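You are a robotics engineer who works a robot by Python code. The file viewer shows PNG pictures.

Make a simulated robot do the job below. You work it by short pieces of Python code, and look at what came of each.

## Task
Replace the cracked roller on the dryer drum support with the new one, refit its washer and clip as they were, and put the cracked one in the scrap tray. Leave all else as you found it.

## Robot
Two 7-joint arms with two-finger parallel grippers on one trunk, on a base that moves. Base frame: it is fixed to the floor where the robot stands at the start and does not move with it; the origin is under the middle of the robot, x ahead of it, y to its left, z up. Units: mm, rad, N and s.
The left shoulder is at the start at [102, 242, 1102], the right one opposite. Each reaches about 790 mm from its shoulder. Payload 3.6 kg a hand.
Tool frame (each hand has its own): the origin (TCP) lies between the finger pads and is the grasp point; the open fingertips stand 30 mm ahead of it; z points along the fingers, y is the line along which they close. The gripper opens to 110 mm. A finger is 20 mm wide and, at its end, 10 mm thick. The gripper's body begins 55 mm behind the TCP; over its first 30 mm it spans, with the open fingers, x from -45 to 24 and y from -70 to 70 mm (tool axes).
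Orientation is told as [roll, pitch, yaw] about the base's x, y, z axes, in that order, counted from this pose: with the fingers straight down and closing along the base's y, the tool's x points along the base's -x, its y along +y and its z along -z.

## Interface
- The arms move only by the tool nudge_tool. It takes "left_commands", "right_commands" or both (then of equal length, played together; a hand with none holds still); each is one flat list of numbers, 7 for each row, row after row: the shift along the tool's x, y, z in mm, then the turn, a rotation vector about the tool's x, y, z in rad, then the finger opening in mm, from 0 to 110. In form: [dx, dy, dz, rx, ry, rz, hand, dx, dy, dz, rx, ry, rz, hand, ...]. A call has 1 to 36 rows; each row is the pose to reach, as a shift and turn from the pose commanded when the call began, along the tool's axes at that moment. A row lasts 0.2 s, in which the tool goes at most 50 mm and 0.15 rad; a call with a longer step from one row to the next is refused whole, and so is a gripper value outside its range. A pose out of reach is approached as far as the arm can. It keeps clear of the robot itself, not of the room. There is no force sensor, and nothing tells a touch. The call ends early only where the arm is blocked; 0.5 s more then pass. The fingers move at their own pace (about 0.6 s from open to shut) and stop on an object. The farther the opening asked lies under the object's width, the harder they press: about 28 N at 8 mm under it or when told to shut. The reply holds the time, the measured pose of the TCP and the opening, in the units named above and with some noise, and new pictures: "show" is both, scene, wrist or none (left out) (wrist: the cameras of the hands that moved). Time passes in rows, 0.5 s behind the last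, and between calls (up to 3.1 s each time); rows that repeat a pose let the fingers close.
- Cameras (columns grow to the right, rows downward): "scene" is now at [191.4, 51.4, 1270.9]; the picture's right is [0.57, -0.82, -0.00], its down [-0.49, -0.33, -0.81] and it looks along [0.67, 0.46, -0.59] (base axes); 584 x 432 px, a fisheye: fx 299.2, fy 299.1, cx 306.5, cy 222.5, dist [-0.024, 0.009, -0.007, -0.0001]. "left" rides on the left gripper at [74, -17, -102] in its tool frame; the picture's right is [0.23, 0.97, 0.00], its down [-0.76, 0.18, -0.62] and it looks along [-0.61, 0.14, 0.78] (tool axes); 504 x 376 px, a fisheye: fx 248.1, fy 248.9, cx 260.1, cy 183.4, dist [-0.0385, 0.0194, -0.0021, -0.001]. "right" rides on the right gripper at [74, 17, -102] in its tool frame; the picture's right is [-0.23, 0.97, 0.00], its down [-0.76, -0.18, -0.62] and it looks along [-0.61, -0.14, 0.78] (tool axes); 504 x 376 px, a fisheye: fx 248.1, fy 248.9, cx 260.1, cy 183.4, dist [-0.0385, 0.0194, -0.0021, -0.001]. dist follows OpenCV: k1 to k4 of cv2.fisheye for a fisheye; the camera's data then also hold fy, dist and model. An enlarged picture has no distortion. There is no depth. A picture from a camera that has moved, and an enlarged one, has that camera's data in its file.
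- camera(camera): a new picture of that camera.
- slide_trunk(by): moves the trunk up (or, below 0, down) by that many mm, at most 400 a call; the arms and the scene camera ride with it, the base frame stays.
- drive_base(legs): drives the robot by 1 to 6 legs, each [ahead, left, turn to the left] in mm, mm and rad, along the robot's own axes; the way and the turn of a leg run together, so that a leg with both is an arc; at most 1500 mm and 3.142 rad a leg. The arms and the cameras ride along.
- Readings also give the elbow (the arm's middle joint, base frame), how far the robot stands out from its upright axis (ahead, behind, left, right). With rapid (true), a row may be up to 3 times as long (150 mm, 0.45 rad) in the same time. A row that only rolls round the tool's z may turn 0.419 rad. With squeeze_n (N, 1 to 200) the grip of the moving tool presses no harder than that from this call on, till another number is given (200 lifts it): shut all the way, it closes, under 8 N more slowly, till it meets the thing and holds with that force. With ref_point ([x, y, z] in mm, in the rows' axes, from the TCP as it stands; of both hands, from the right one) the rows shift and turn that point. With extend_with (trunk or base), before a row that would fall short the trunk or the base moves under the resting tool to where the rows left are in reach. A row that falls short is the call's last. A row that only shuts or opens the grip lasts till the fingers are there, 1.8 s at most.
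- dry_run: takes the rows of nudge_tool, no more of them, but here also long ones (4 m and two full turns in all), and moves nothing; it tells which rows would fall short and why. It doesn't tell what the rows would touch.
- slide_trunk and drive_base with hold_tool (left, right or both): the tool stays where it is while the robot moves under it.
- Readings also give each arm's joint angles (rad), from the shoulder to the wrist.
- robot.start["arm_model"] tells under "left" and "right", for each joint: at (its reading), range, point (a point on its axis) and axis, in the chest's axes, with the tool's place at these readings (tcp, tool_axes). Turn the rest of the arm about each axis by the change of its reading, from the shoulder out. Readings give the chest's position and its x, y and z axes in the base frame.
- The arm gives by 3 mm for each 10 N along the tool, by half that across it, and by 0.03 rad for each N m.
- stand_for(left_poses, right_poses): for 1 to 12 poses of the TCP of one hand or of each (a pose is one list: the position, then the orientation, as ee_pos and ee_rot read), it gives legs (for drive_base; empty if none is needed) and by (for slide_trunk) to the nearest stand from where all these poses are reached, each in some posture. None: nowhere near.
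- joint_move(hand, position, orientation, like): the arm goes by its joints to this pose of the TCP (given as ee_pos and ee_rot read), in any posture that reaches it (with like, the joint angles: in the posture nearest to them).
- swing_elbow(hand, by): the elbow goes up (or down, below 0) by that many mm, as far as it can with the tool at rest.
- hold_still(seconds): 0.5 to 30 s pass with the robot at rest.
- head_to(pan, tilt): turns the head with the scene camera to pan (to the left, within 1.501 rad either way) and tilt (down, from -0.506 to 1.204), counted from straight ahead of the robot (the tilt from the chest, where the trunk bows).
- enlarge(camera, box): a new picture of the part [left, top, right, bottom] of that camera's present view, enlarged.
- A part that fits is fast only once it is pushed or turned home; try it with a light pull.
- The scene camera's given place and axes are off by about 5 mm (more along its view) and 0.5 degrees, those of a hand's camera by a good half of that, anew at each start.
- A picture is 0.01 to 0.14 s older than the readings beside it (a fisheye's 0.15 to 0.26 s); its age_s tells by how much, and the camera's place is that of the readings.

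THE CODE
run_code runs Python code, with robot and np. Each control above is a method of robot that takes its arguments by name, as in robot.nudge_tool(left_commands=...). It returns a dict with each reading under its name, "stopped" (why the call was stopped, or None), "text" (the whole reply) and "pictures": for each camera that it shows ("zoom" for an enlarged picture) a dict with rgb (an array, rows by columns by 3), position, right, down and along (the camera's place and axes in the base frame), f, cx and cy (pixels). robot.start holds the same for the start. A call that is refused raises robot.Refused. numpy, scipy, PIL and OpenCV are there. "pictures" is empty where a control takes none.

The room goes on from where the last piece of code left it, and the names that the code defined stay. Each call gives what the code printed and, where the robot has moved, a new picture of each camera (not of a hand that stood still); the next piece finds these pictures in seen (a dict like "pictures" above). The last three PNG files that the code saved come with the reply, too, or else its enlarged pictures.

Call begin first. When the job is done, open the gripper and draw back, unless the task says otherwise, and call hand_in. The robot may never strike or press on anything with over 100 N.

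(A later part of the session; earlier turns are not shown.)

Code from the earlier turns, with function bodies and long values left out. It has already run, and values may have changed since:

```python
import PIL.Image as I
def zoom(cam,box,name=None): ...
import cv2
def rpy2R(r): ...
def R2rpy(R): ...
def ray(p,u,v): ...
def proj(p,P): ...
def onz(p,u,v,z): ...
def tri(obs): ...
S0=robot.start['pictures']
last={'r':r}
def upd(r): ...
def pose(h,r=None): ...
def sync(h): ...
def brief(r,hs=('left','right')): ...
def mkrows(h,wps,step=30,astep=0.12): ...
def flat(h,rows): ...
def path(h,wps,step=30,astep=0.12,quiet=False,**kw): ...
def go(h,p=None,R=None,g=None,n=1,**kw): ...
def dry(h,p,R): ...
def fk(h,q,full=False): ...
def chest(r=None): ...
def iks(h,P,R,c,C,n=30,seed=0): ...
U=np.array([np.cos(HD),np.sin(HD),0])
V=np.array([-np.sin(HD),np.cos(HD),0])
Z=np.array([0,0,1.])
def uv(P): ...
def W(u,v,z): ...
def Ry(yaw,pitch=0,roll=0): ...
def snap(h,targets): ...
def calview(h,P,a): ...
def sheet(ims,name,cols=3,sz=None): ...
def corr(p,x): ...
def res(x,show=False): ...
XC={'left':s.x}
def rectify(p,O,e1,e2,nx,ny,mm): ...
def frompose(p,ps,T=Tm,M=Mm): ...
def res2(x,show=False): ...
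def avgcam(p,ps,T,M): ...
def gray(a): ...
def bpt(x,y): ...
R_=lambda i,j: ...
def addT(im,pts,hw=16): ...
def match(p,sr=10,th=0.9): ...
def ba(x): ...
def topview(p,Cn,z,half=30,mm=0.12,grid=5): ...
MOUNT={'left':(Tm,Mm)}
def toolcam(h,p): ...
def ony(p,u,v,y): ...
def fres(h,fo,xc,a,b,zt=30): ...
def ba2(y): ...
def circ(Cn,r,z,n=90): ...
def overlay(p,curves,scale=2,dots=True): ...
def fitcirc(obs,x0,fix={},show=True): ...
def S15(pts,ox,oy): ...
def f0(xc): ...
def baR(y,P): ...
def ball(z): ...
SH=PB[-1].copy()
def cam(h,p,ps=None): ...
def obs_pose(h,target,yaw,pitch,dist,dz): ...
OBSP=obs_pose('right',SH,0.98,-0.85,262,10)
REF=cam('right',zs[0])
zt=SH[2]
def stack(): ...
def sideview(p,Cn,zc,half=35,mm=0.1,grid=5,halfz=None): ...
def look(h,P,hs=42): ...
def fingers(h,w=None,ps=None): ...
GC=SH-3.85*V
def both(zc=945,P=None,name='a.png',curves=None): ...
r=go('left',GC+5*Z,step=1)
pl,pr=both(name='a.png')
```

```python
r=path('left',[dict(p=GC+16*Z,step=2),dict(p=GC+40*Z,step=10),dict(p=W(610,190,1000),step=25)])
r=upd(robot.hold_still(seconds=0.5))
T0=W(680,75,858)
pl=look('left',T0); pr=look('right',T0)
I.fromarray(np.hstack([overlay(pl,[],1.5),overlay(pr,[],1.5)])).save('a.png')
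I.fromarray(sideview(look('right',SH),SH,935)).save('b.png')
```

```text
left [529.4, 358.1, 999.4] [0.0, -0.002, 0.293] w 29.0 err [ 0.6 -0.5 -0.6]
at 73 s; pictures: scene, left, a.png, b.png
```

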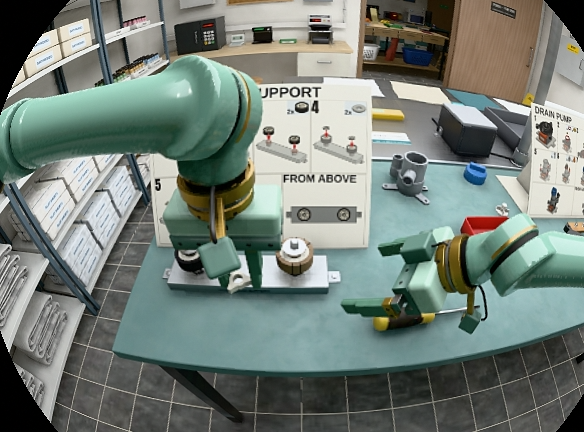

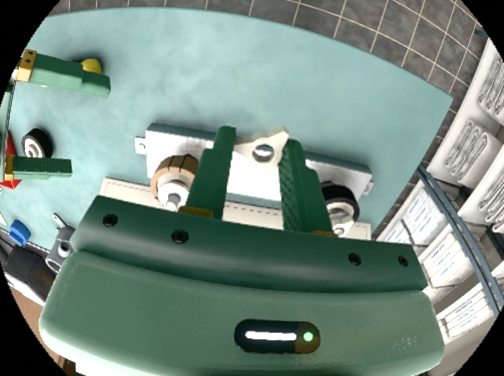

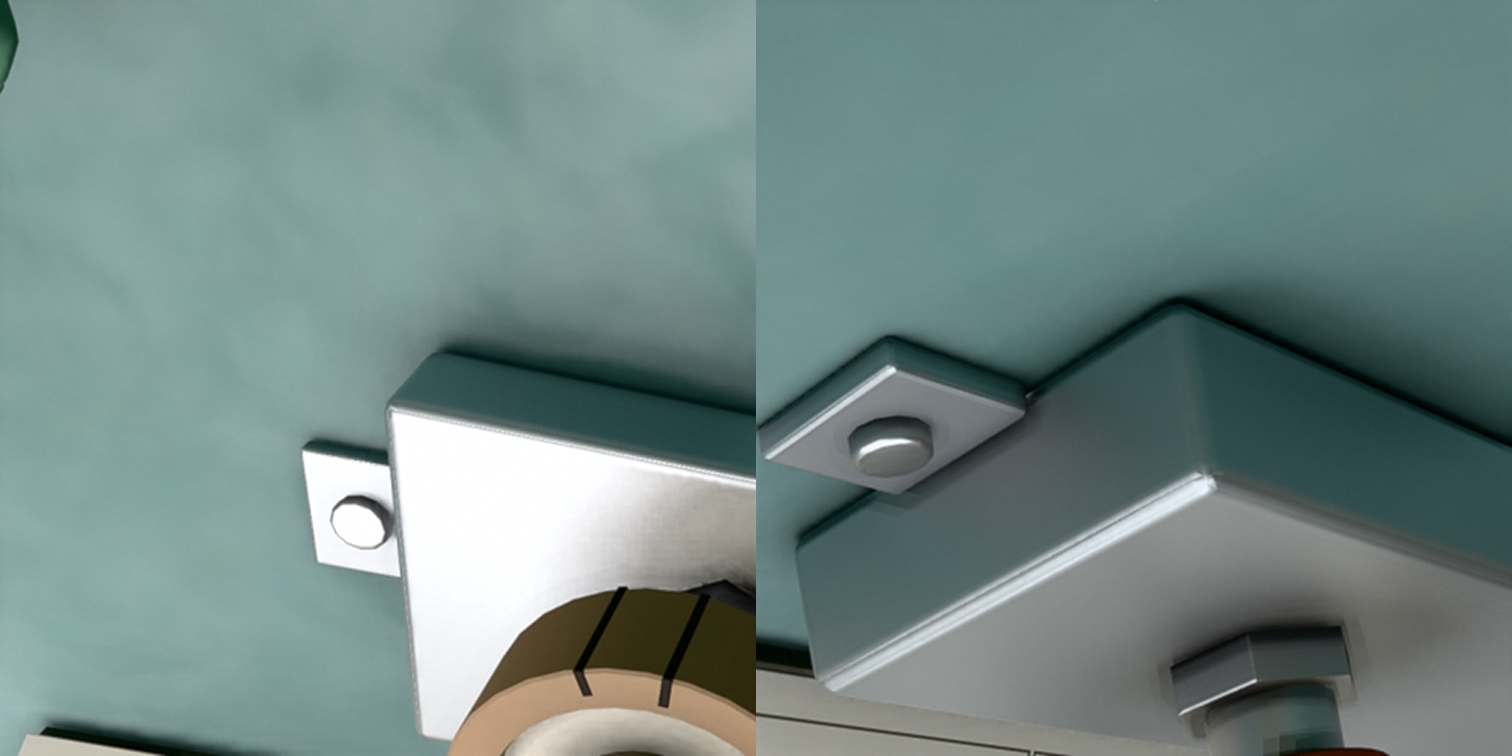

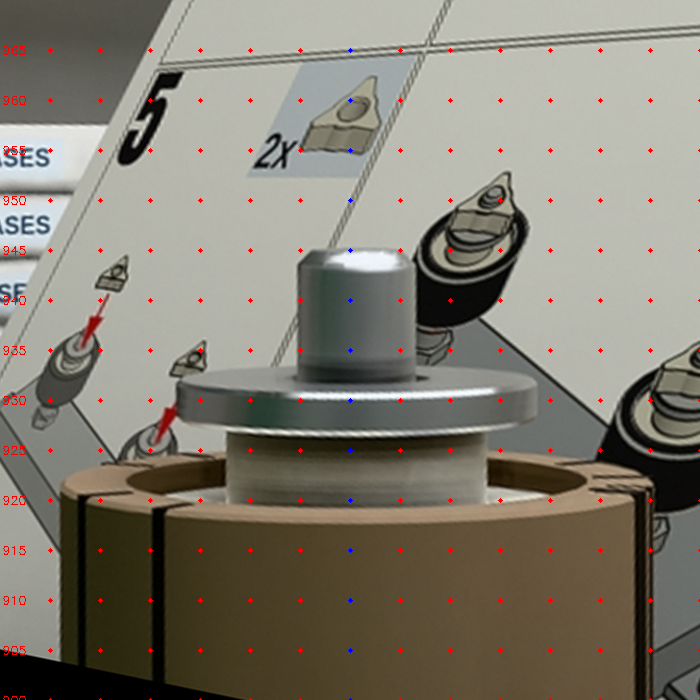

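```python
for nm,a,b in [('foot corner',(438,351),(1180,298)),('tab foot',(315,440),(890,335)),('tab top',(303,450),(894,370)),('plate top',(390,408),(1212,484))]:
    X,e=tri([(pl,*S15([a],0,0)[0]),(pr,*S15([b],756,0)[0])]); print(nm,uv(X),e)
print(dry('left',W(595,235,885),Ry(0)))
```

```text
foot corner [670.4  73.9 850.5] [0.23, 0.23]
tab foot [693.   51.3 849.7] [0.04, 0.04]
tab top [693.   51.  853.8] [0.0, 0.0]
plate top [670.7  74.2 871.5] [0.16, 0.16]
every row is in reach
at 73 s; pictures: scene
```

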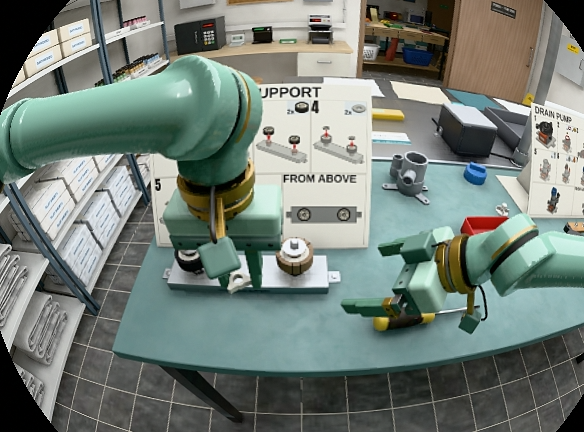

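```python
TZ=850.
CP=W(605,190,881.5)
r=path('left',[dict(p=CP+25*Z,step=25),dict(p=CP+3*Z,step=6)])
r=upd(robot.hold_still(seconds=0.5)); brief(r,('left',))
CT=CP+3.85*V-26*Z
pl=look('left',CT); pr=look('right',CT)
I.fromarray(np.hstack([cv2.resize(pl['rgb'],(700,700)),sideview(pr,CT,865)])).save('a.png')
```

```text
left [523.5, 357.7, 884.3] [0.0, -0.002, 0.293] w 29.0 err [-0.5  0.5 -0.2]
left [523.4, 357.7, 884.7] [0.0, -0.002, 0.293] w 29.0 err [-0.6  0.5  0.2]
at 75 s; pictures: scene, left, a.png
```

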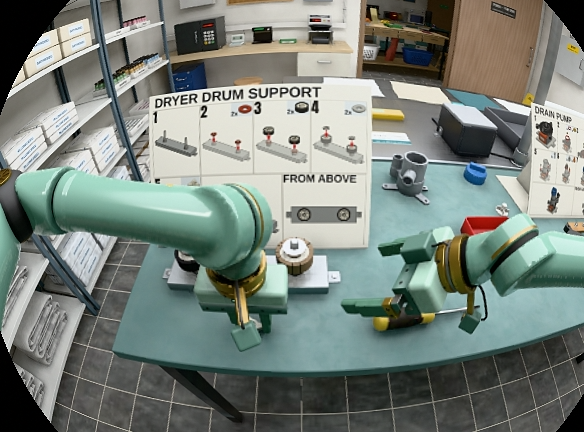

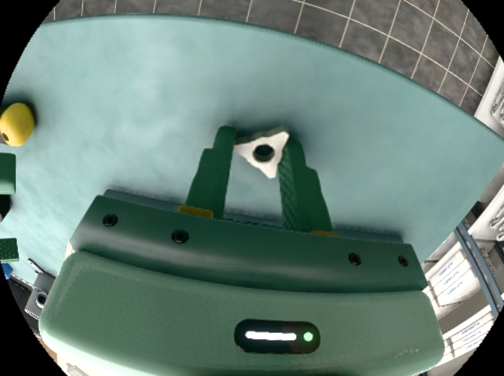

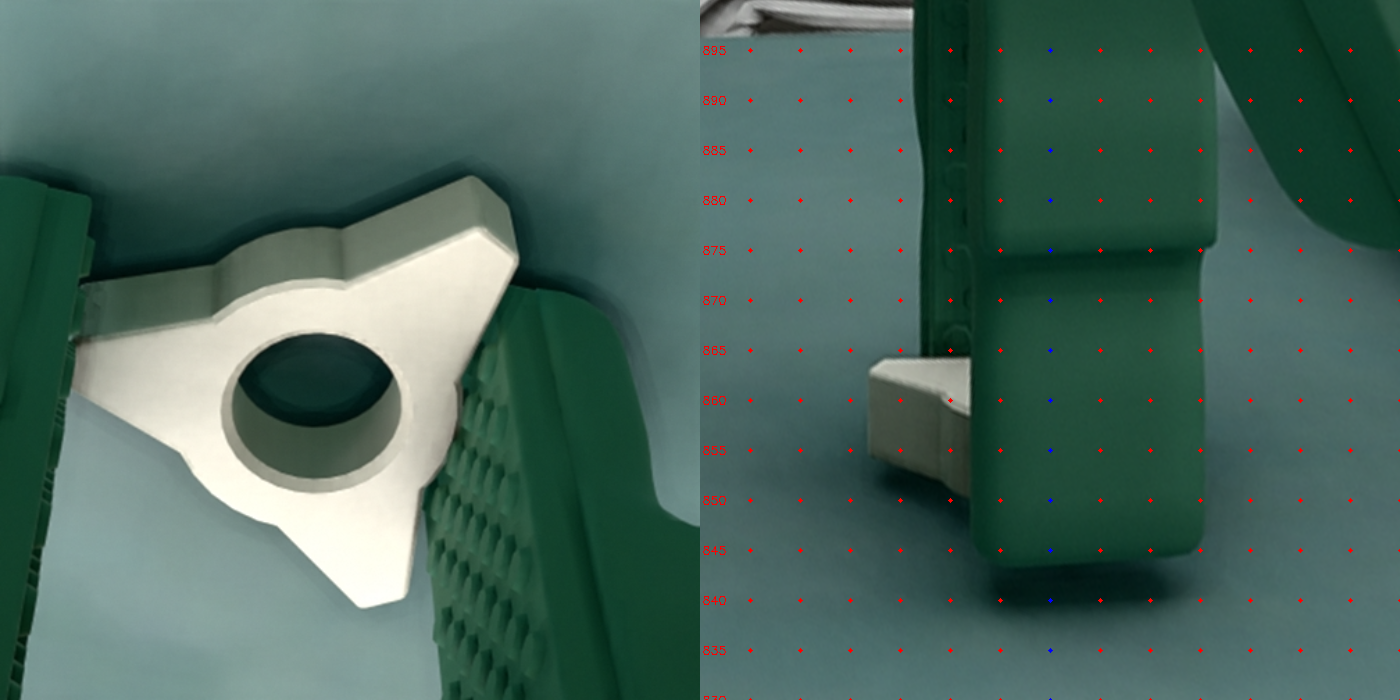

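```python
CP=W(605,190,881.2)
r=go('left',CP,step=1)
r=go('left',g=46,n=3)
pl=look('left',CT); CLIPDOWN=(pose('left'),pl)
r=path('left',[dict(p=CP+20*Z,step=7)])
pl2=look('left',CT)
I.fromarray(np.hstack([topview(pl,CT,859),topview(pl2,CT,859)])).save('a.png')
```

```text
left [523.5, 357.5, 881.7] [0.0, -0.002, 0.293] w 29.0 err [-0.5  0.3  0.5]
left [523.6, 357.3, 881.6] [0.0, 0.001, 0.293] w 45.5 err [-0.4  0.1  0.4]
left [524.7, 357.7, 901.1] [0.0, -0.001, 0.293] w 45.5 err [ 0.7  0.5 -0.1]
at 78 s; pictures: scene, left, a.png
```

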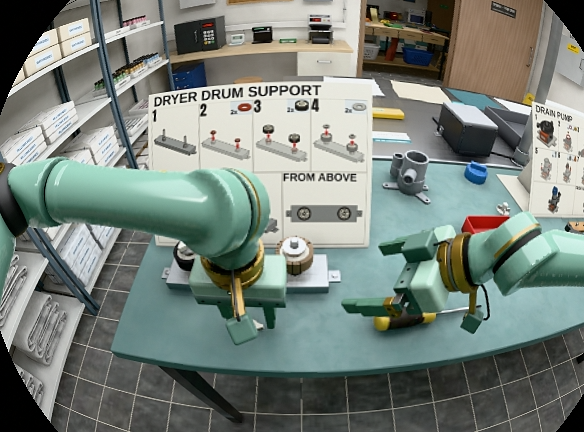

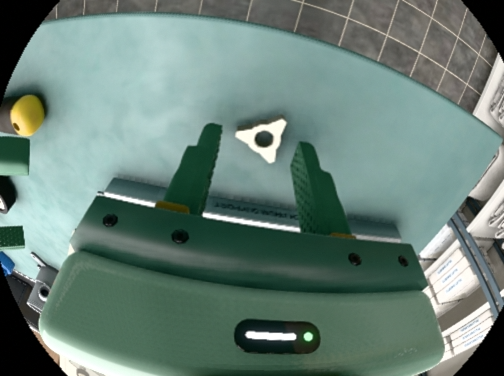

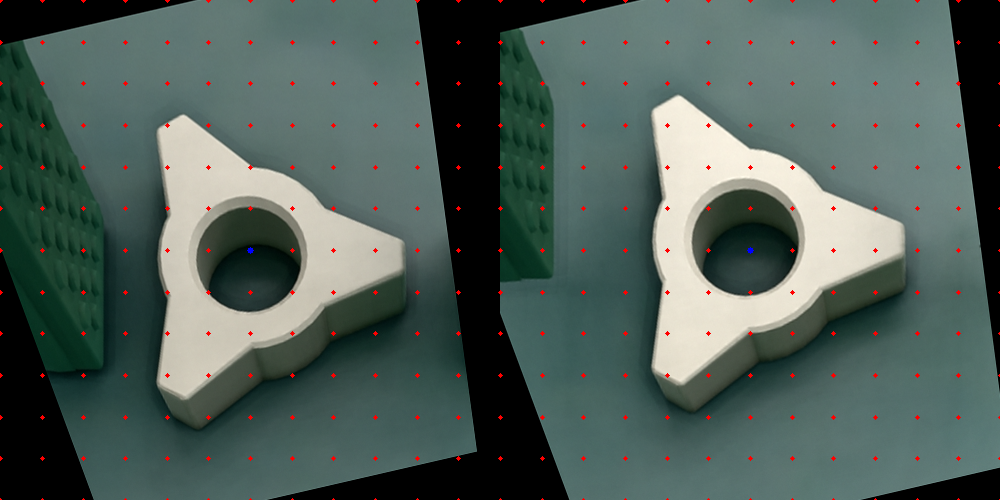

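```python
GW=SH.copy(); GW[2]=956.0
r=path('left',[dict(p=W(605,190,1000),step=25,g=50),dict(p=GW+44*Z,step=25),dict(p=GW+20*Z,step=10),dict(p=GW,step=5)])
r=upd(robot.hold_still(seconds=0.5)); brief(r,('left',))
pl,pr=both(zc=935,P=SH-10*Z,curves=[circ(SH,3.7,zt),circ(SH,17.8,932.3)]+fingers('left'))
```

```text
left [635.9, 327.6, 956.6] [0.0, 0.001, 0.293] w 49.6 err [-0.7  1.1  0.6]
left [635.8, 327.5, 956.7] [0.0, 0.001, 0.293] w 49.6 err [-0.8  1.   0.7]
at 82 s; pictures: scene, left, a.png
```

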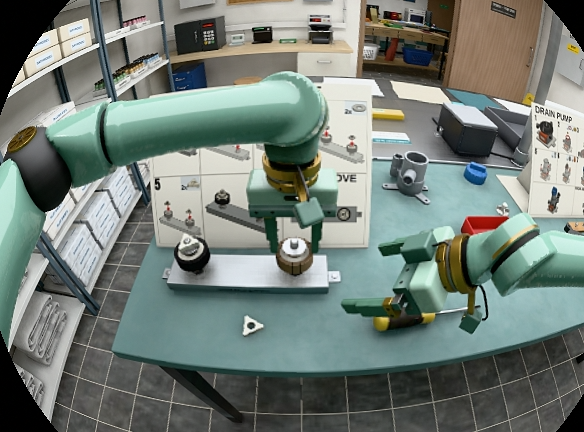

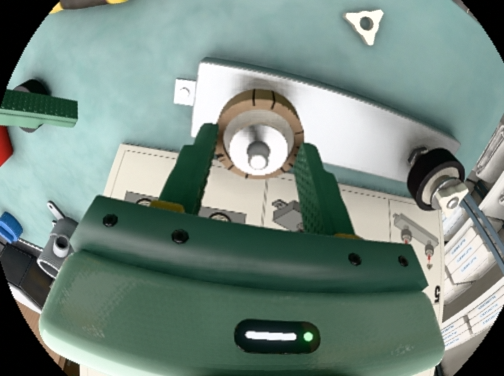

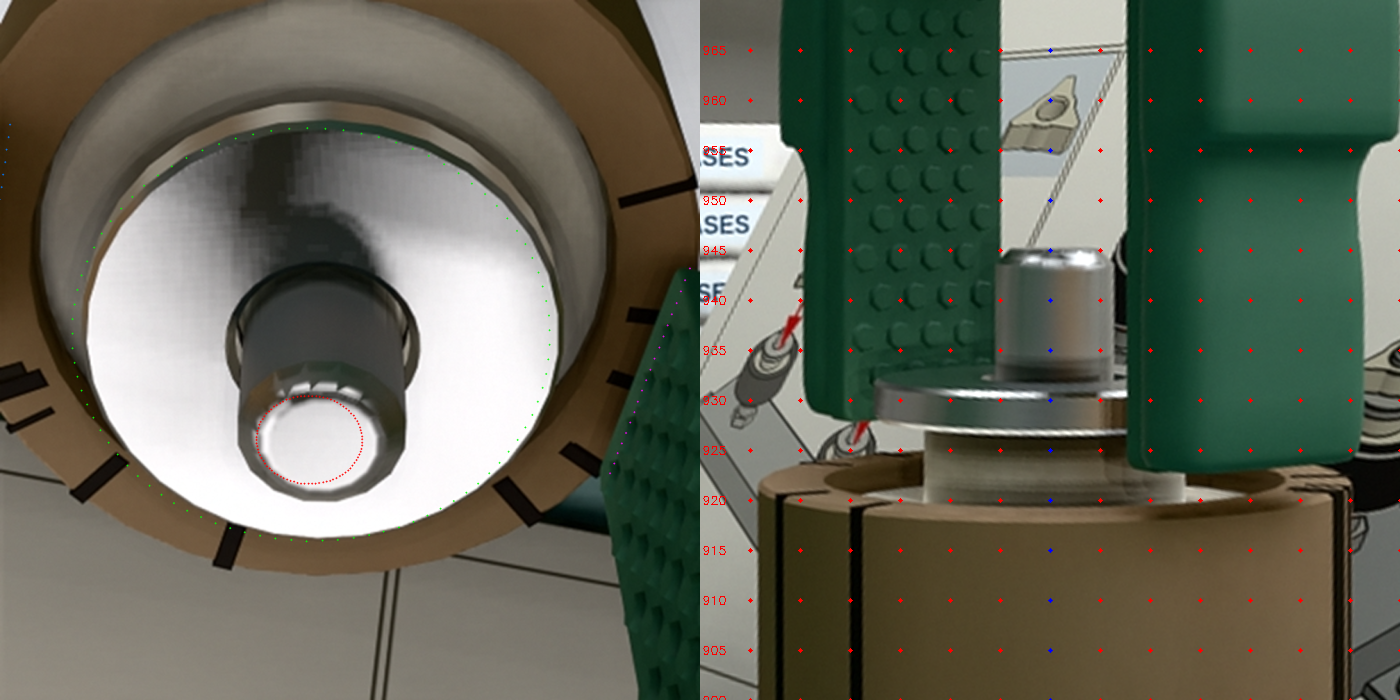

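```python
go('left',g=40,n=2)
r=go('left',g=22,n=4)
pl,pr=both(zc=935,P=SH-10*Z,name='a.png'); WASH_IN=toolcam('left',pl); WASH_POSE=pose('left')
r=path('left',[dict(p=GW+20*Z,step=2.5)])
r=upd(robot.hold_still(seconds=0.5))
pl,pr=both(zc=945,P=SH,name='b.png')
```

```text
left [635.4, 327.2, 956.1] [0.0, 0.001, 0.293] w 40.0 err [-1.2  0.7  0.1]
left [635.8, 327.5, 956.4] [0.002, 0.003, 0.293] w 34.7 err [-0.8  1.   0.4]
left [636.7, 327.0, 975.5] [0.0, 0.003, 0.293] w 34.7 err [ 0.1  0.5 -0.5]
at 86 s; pictures: scene, left, a.png, b.png
```

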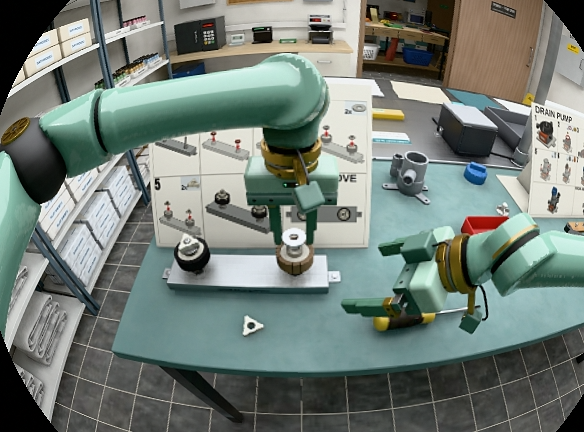

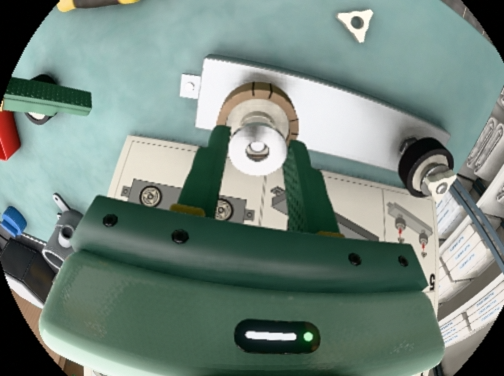

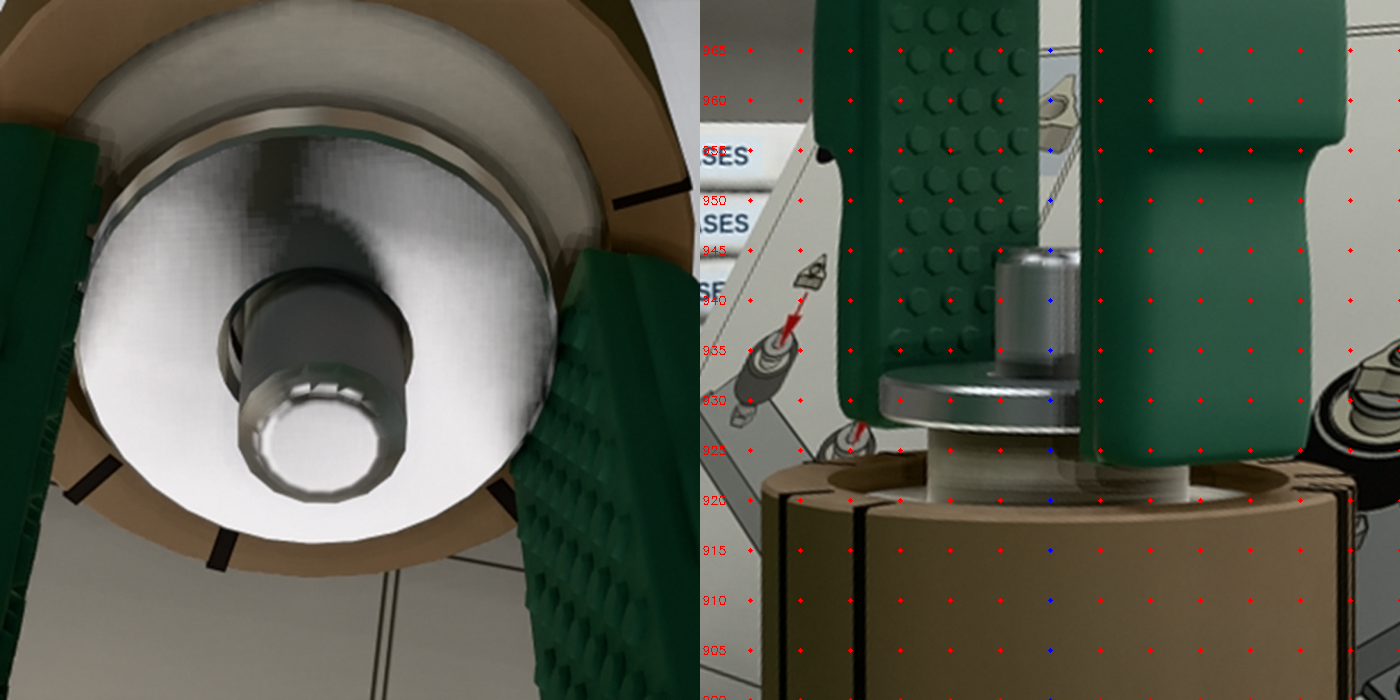

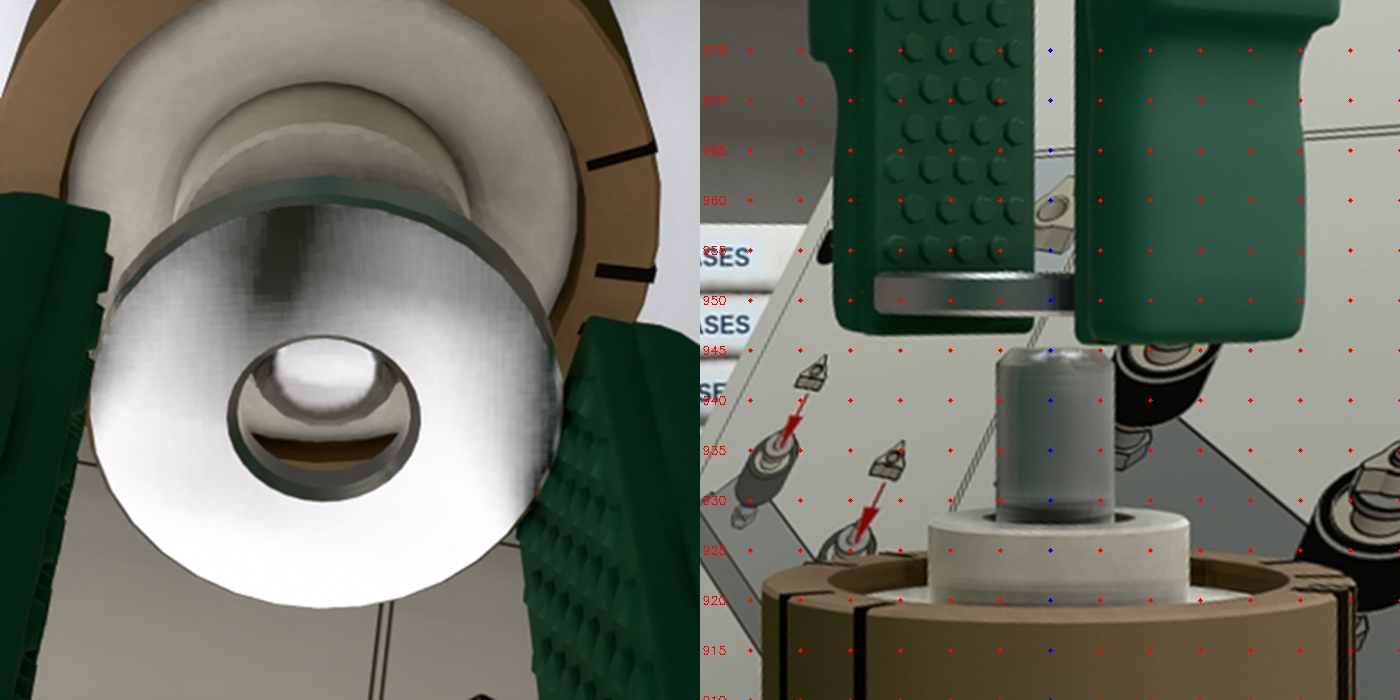

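```python
def obs_pose2(h,target,az,yaw,pitch,dist,dz):
    R=Ry(yaw,pitch); d=np.cos(az)*U+np.sin(az)*V
    campos=np.array(target)-d*dist+dz*Z
    return campos-R@MOUNT[h][0],R
OBSL=obs_pose2('left',SH,-1.0,-1.25,-0.85,270,15)
P,R=OBSL; c,C=chest()
print([uv(P+R@np.array(a)) for a in [(0,0,0),(0,0,30),(24,-70,-55),(24,70,-55),(74,-17,-102),(0,0,-190)]])
q=corr(frompose(S0['left'],OBSL,*MOUNT['left']),XC['left']); print(proj(q,[SH,SH-50*Z]))
print(robot.dry_run(left_commands=flat('left',[(GW+70*Z,Ry(0),22),(W(620,230,1030),Ry(-0.6,-0.3),22),(P+50*Z,R,22),(P,R,22)]))['text'])
iks('left',P,R,c,C,n=8);
```

```text
[array([615. , 240.8, 946.7]), array([622.1, 219.4, 926.9]), array([530.5, 273. , 965. ]), array([663.4, 317.2, 965. ]), array([559.3, 354.5, 958.5]), array([ 570. ,  376.3, 1072.1])]
[[284.48  189.591]
 [291.592 145.234]]
every row is in reach
left [-0.545  2.364  0.422  2.349  0.233  0.034  1.388] margin 0.16 elbow [ 281.  680. 1261.]
left [ 0.727  0.82  -0.468  2.349 -2.237  1.529  2.503] margin 0.16 elbow [233. 675. 931.]
left [-0.532  2.387  0.401  2.349 -2.267 -0.049 -2.345] margin 0.16 elbow [ 284.  676. 1266.]
at 86 s; pictures: scene
```

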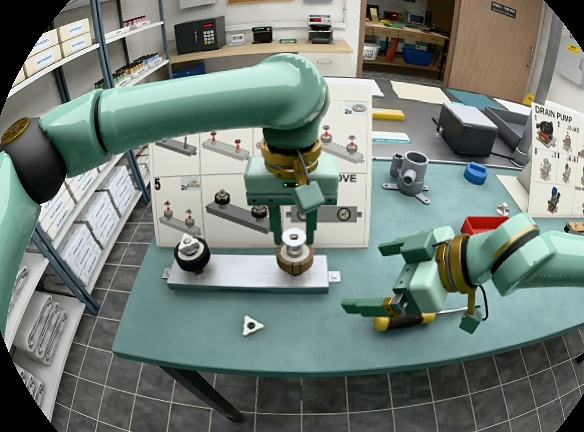

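```python
OBSL=obs_pose2('left',SH,-1.05,-1.55,-1.0,270,12)
P,R=OBSL
print([uv(P+R@np.array(a)) for a in [(0,0,0),(0,0,30),(24,-70,-55),(24,70,-55),(74,-17,-102),(0,0,-190)]])
q=corr(frompose(S0['left'],OBSL,*MOUNT['left']),XC['left']); print(proj(q,[SH+50*Z,SH,SH-50*Z]))
t=robot.dry_run(left_commands=flat('left',[(GW+70*Z,Ry(0),22),(W(620,230,1030),Ry(-0.7,-0.3),22),(P+50*Z,R,22),(P,R,22)]))['text']; print(t)
if t.startswith('every row'):
    r=path('left',[dict(p=GW+70*Z,step=20),dict(p=W(620,230,1030),R=Ry(-0.7,-0.3)),dict(p=P+50*Z,R=R),dict(p=P,step=15)],astep=0.1)
    print(r['left_joint angles'],r['left_elbow'])
    r=upd(robot.hold_still(seconds=0.5))
    REFL=look('left',SH-25*Z)
    I.fromarray(sideview(REFL,SH,915)).save('a.png')
```

```text
[array([590.2, 235.6, 962.8]), array([590.7, 210.4, 946.6]), array([519. , 293.4, 972.3]), array([658.9, 296.3, 972.3]), array([570.6, 361.1, 955.6]), array([ 586.9,  395.5, 1065.4])]
[[341.343 214.912]
 [351.214 169.434]
 [358.821 124.37 ]]
every row is in reach
left [496.6, 397.2, 963.4] [0.0, -1.002, -1.252] w 34.7 err [0.  0.6 0.6]
[1.007, 1.08, -0.834, 2.279, 2.147, -1.093, -0.333] [219.0, 720.0, 1007.4]
at 92 s; pictures: scene, left, a.png
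```

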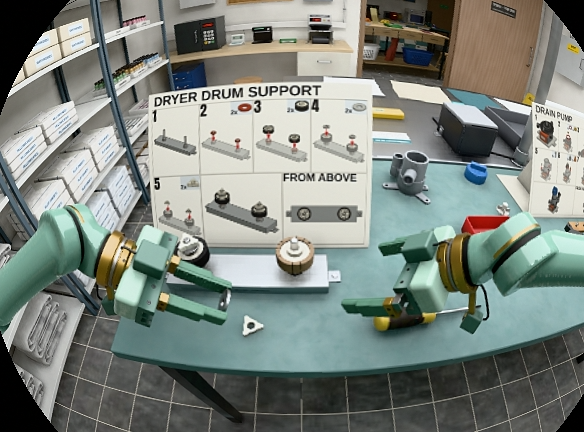

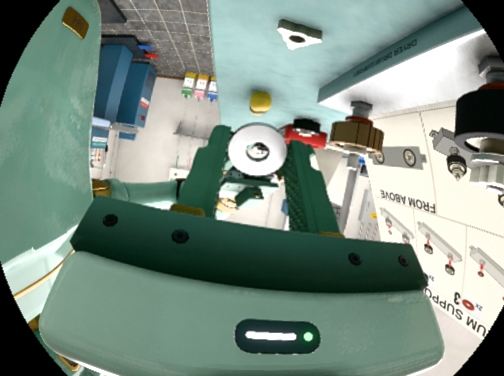

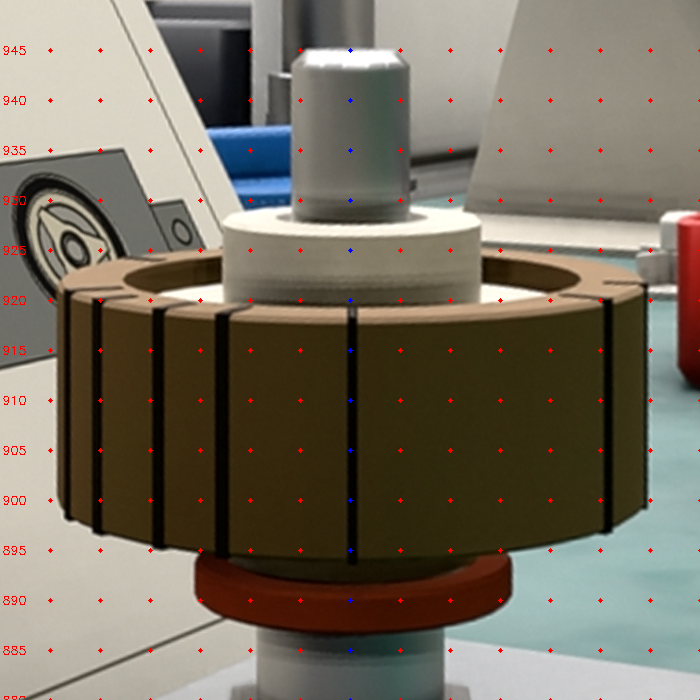

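```python
RR=Ry(0.3)
GR=SH.copy(); GR[2]=931.5
r=path('right',[dict(p=OBSP[0]+60*Z,step=20),dict(p=W(660,40,1030),R=Ry(0.5,-0.2),g=80),dict(p=GR+75*Z,R=RR),dict(p=GR+35*Z,step=15)])
print(r['right_joint angles'])
r=upd(robot.hold_still(seconds=0.5)); brief(r,('right',))
def bothR(zc=930,P=None,name='a.png',curves=None,hs=50,half=45):
    P=SH if P is None else P
    pr=look('right',P,hs); pl=look('left',np.array([SH[0],SH[1],zc]),50)
    I.fromarray(np.hstack([cv2.resize(overlay(pr,curves or [],2),(750,750),interpolation=cv2.INTER_AREA),sideview(pl,SH,zc,half=half,mm=2*half/750)[:750]])).save(name)
    return pl,pr
pl,pr=bothR(P=SH-20*Z,curves=[circ(SH,4,zt),circ(SH,13,928.3),circ(SH,29,922.5)]+fingers('right'))
```

```text
right [635.6, 327.4, 964.8] [0.001, 0.002, 0.592] w 80.0 err [-1.   0.9 -1.7]
[2.133, 0.106, -1.892, 1.442, 2.435, -1.614, 1.417]
right [635.8, 327.4, 965.0] [0.001, 0.0, 0.592] w 80.0 err [-0.8  0.9 -1.5]
at 97 s; pictures: scene, right, a.png
```

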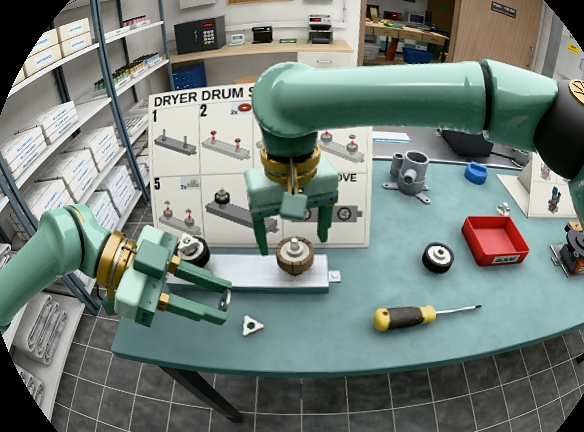

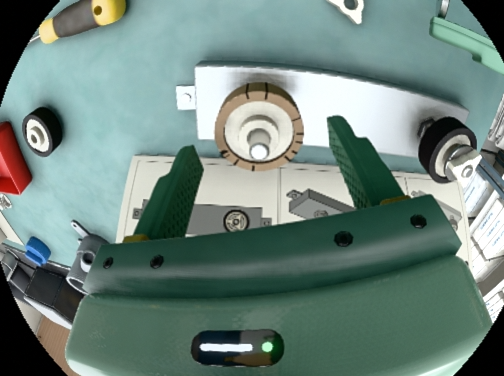

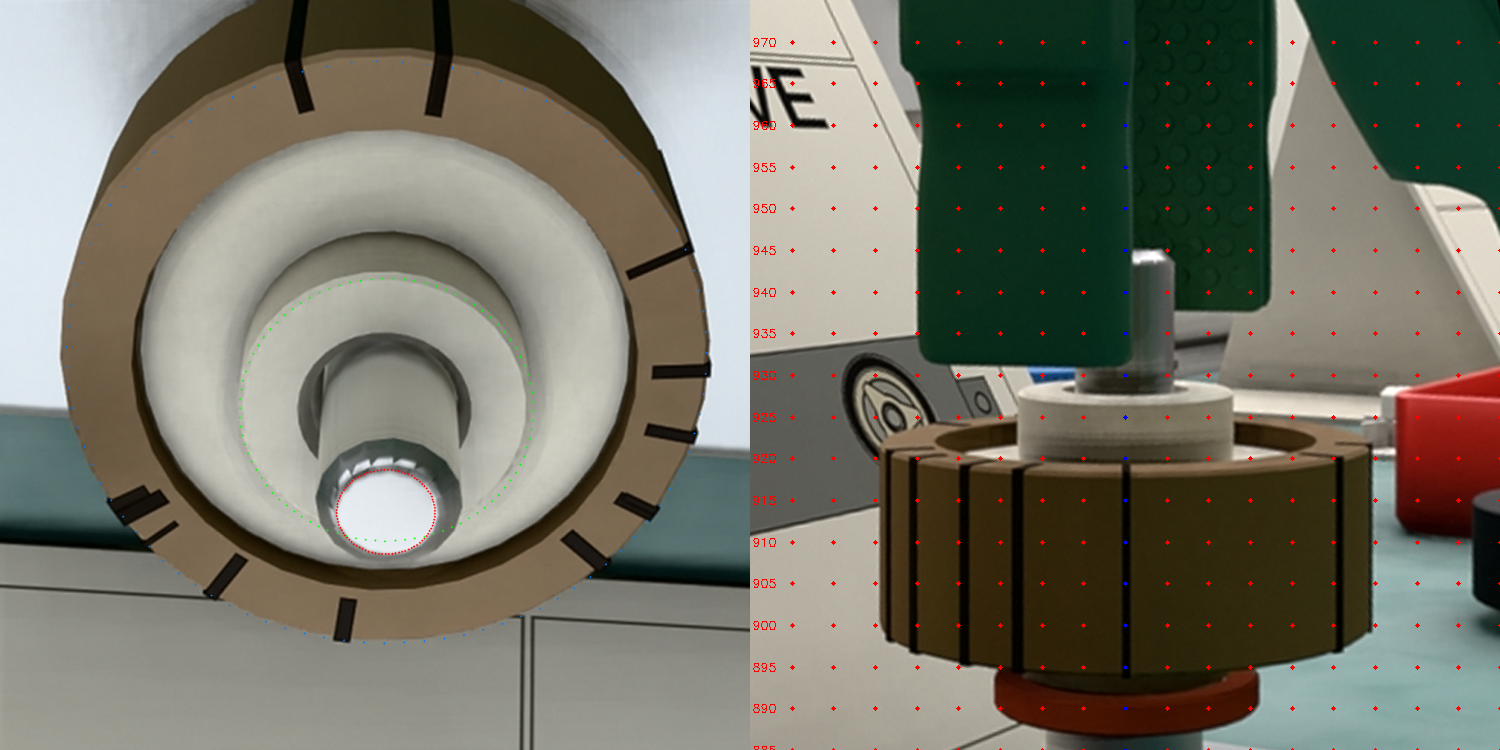

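```python
GR=SH+np.array([0.5,-0.6,0]); GR[2]=933.0
r=go('right',GR,step=8)
r=go('right',g=64,n=2)
r=go('right',g=45,n=4)
r=upd(robot.hold_still(seconds=0.5))
pl,pr=bothR(P=SH-20*Z,name='a.png',zc=920); ROLL_IN=toolcam('right',pr); ROLL_POSE=pose('right')
r=go('right',GR+12*Z,step=2)
r=upd(robot.hold_still(seconds=0.5))
pl,pr=bothR(P=SH-10*Z,name='b.png',zc=920)
```

```text
right [636.5, 326.6, 931.2] [0.0, 0.0, 0.594] w 80.0 err [-0.6  0.7 -1.8]
right [636.2, 326.2, 931.1] [0.001, 0.002, 0.592] w 63.6 err [-0.9  0.3 -1.9]
right [635.9, 326.5, 932.4] [0.001, 0.002, 0.592] w 57.6 err [-1.2  0.6 -0.6]
right [637.5, 326.2, 944.0] [0.001, 0.002, 0.592] w 57.6 err [ 0.4  0.3 -1. ]
at 104 s; pictures: scene, right, a.png, b.png
```

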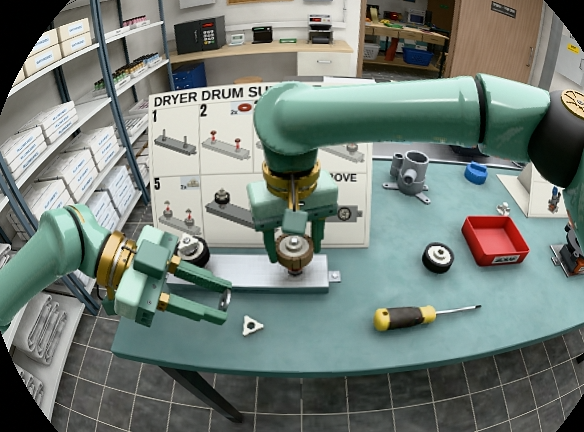

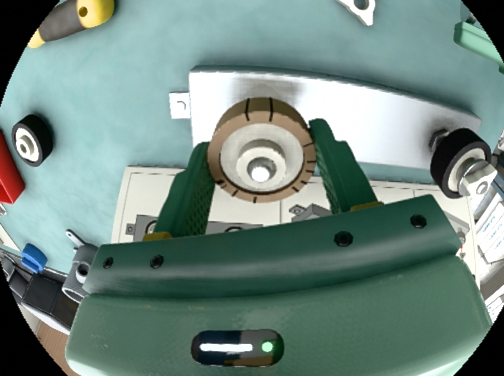

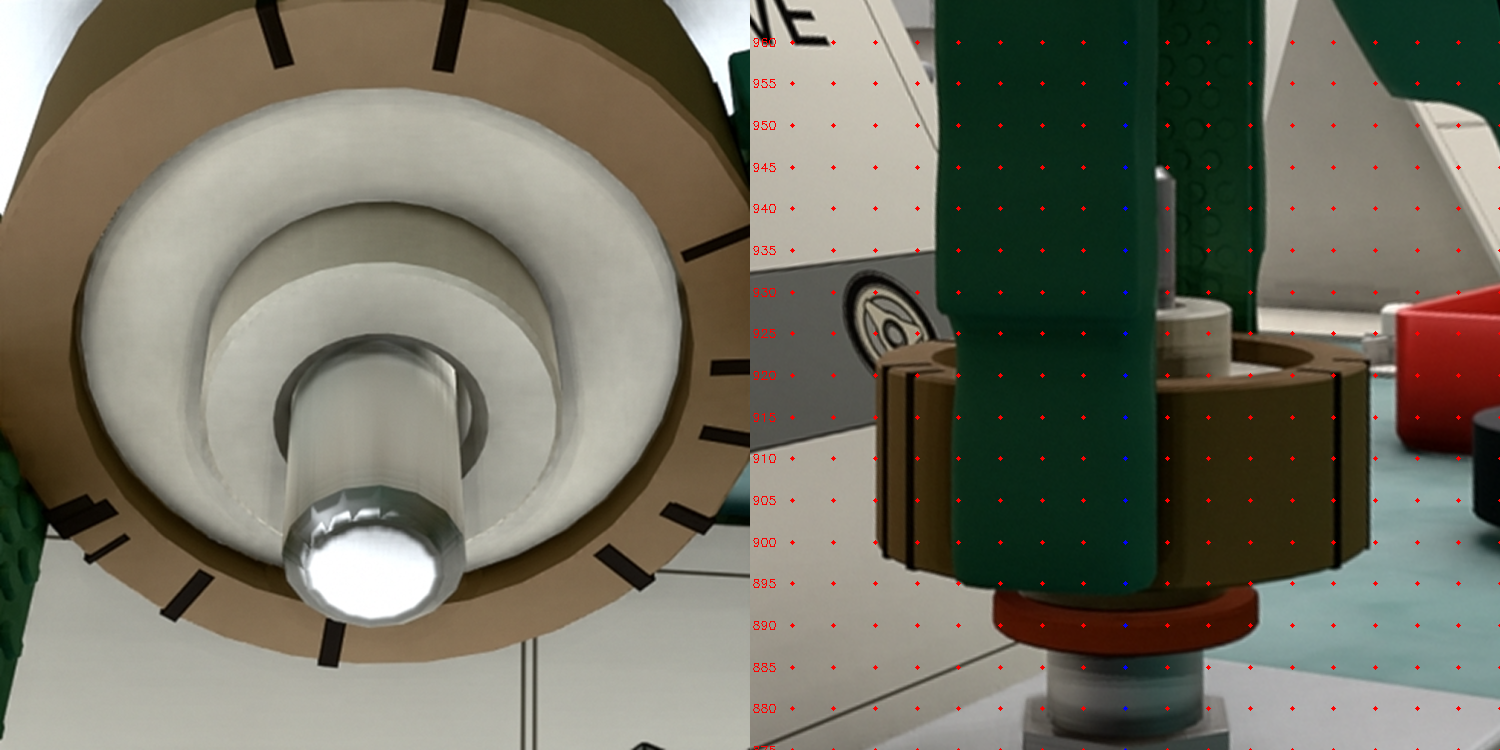

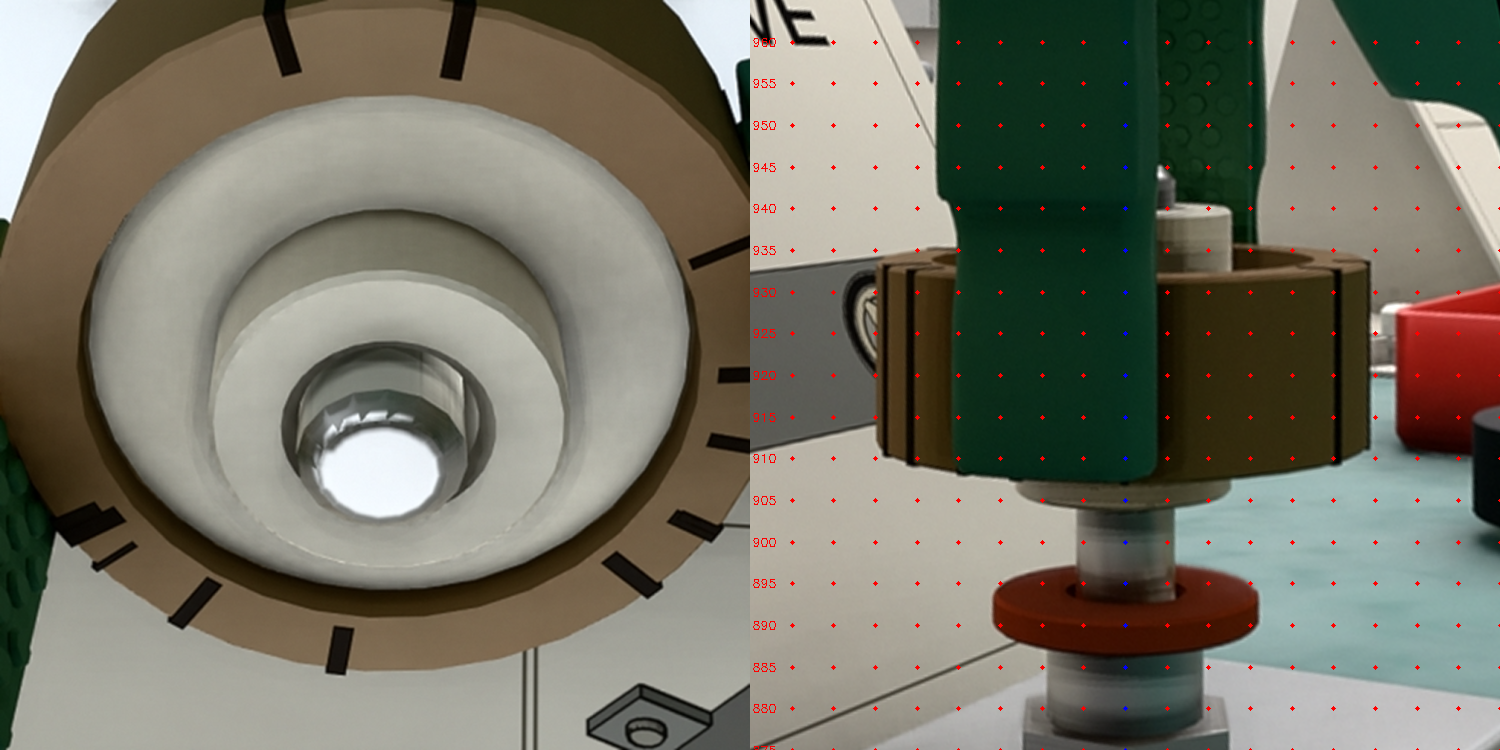

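```python
r=path('right',[dict(p=GR+60*Z,step=4)])
r=upd(robot.hold_still(seconds=0.5))
pl=look('left',SH+0*Z,55); I.fromarray(sideview(pl,SH,940,half=45,halfz=60,mm=0.15)).save('a.png')
r=path('right',[dict(p=GR+80*Z,step=20),dict(p=W(680,-60,1010),step=30),dict(p=W(660,-200,1000),step=30)])
print(r['right_joint angles'])
r=upd(robot.hold_still(seconds=0.5))
TRv=cam('right',robot.camera(camera='right')['pictures']['right'])
I.fromarray(overlay(TRv,[],2.5)).save('b.png')
```

```text
right [637.6, 327.7, 992.6] [0.002, 0.002, 0.592] w 57.6 err [ 0.5  1.8 -0.4]
right [688.0, 0.5, 1000.7] [0.003, 0.002, 0.593] w 57.6 err [-1.6  0.7  0.7]
[2.344, 1.082, -1.983, 1.939, 2.44, -1.892, 1.11]
at 111 s; pictures: scene, right, a.png, b.png
```

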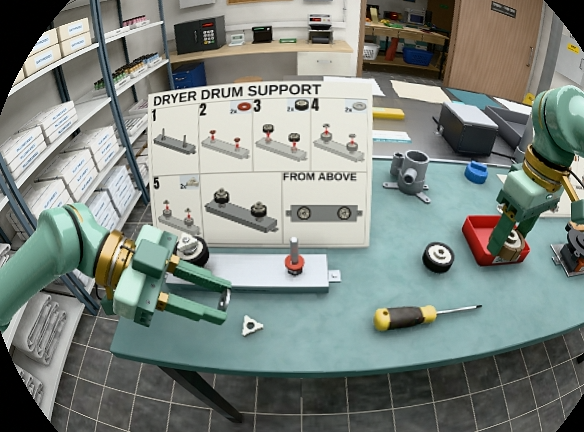

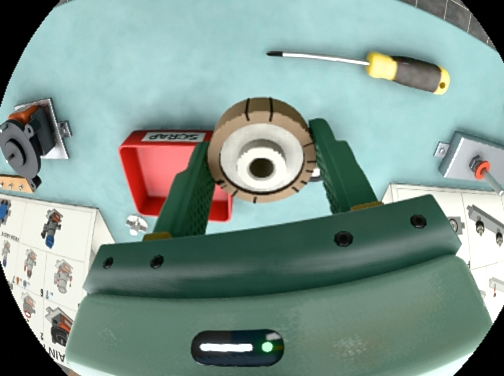

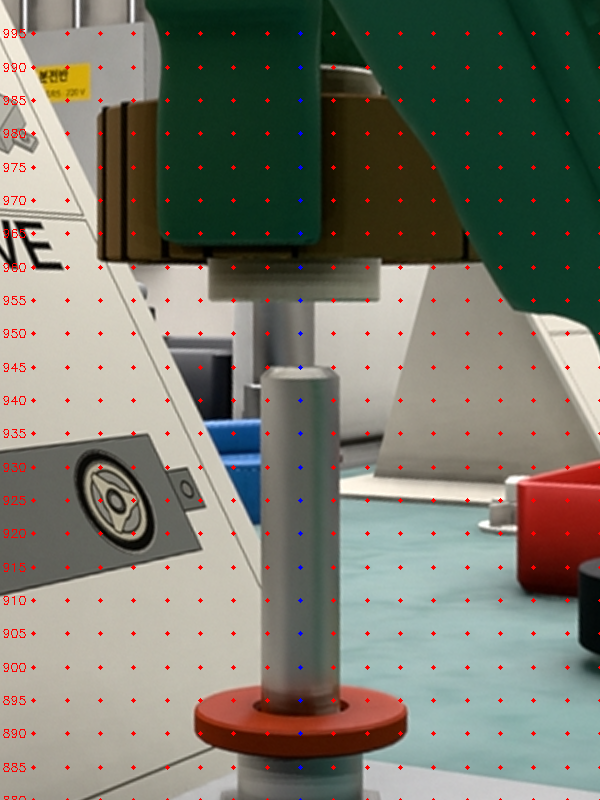

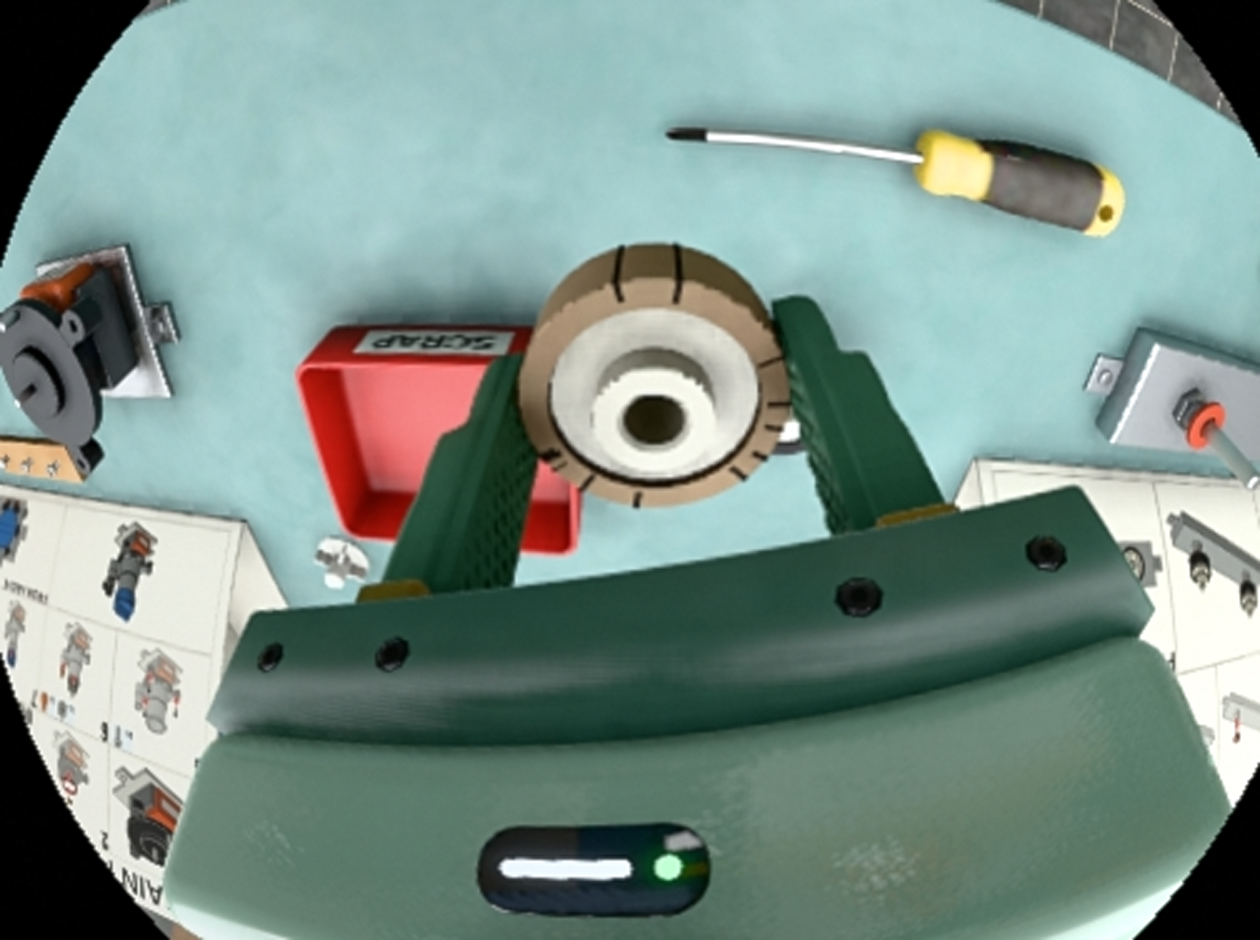

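```python
f25=lambda u,v:((u+.5)/2.5-.5,(v+.5)/2.5-.5)
print('bottom near-right',uv(onz(TRv,*f25(330,326),850)))
for z_ in (880,885,890):
    print(z_,[uv(onz(TRv,*f25(*a),z_)) for a in [(296,366),(346,539),(578,558),(480,359)]])
print('bottom near edge',uv(onz(TRv,*f25(520,326),850)))
c,C=chest()
im=rectify(TRv,W(860,-130,888),-V,-U,600,500,0.5)
for k in range(0,600,100):
    cv2.line(im,(k,0),(k,500),(255,255,0),1); cv2.putText(im,str(-130-k//2),(k+2,12),0,.45,(0,0,255),1)
for k in range(0,500,100):
    cv2.line(im,(0,k),(600,k),(255,255,0),1); cv2.putText(im,str(860-k//2),(2,k+26),0,.45,(0,0,255),1)
I.fromarray(im).save('a.png')
print(dry('right',W(752,-272,960),Ry(0)))
```

```text
bottom near-right [ 712.4 -354.9  850. ]
880 [array([ 717.6, -360.6,  880. ]), array([ 831.4, -362.5,  880. ]), array([ 830.5, -226.6,  880. ]), array([ 712.5, -267.7,  880. ])]
885 [array([ 714.6, -357. ,  885. ]), array([ 825.8, -358.9,  885. ]), array([ 825. , -226.1,  885. ]), array([ 709.6, -266.3,  885. ])]
890 [array([ 711.6, -353.5,  890. ]), array([ 820.2, -355.4,  890. ]), array([ 819.4, -225.6,  890. ]), array([ 706.8, -264.9,  890. ])]
bottom near edge [ 711.6 -255.9  850. ]
every row is in reach
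at 111 s; pictures: scene, a.png
```

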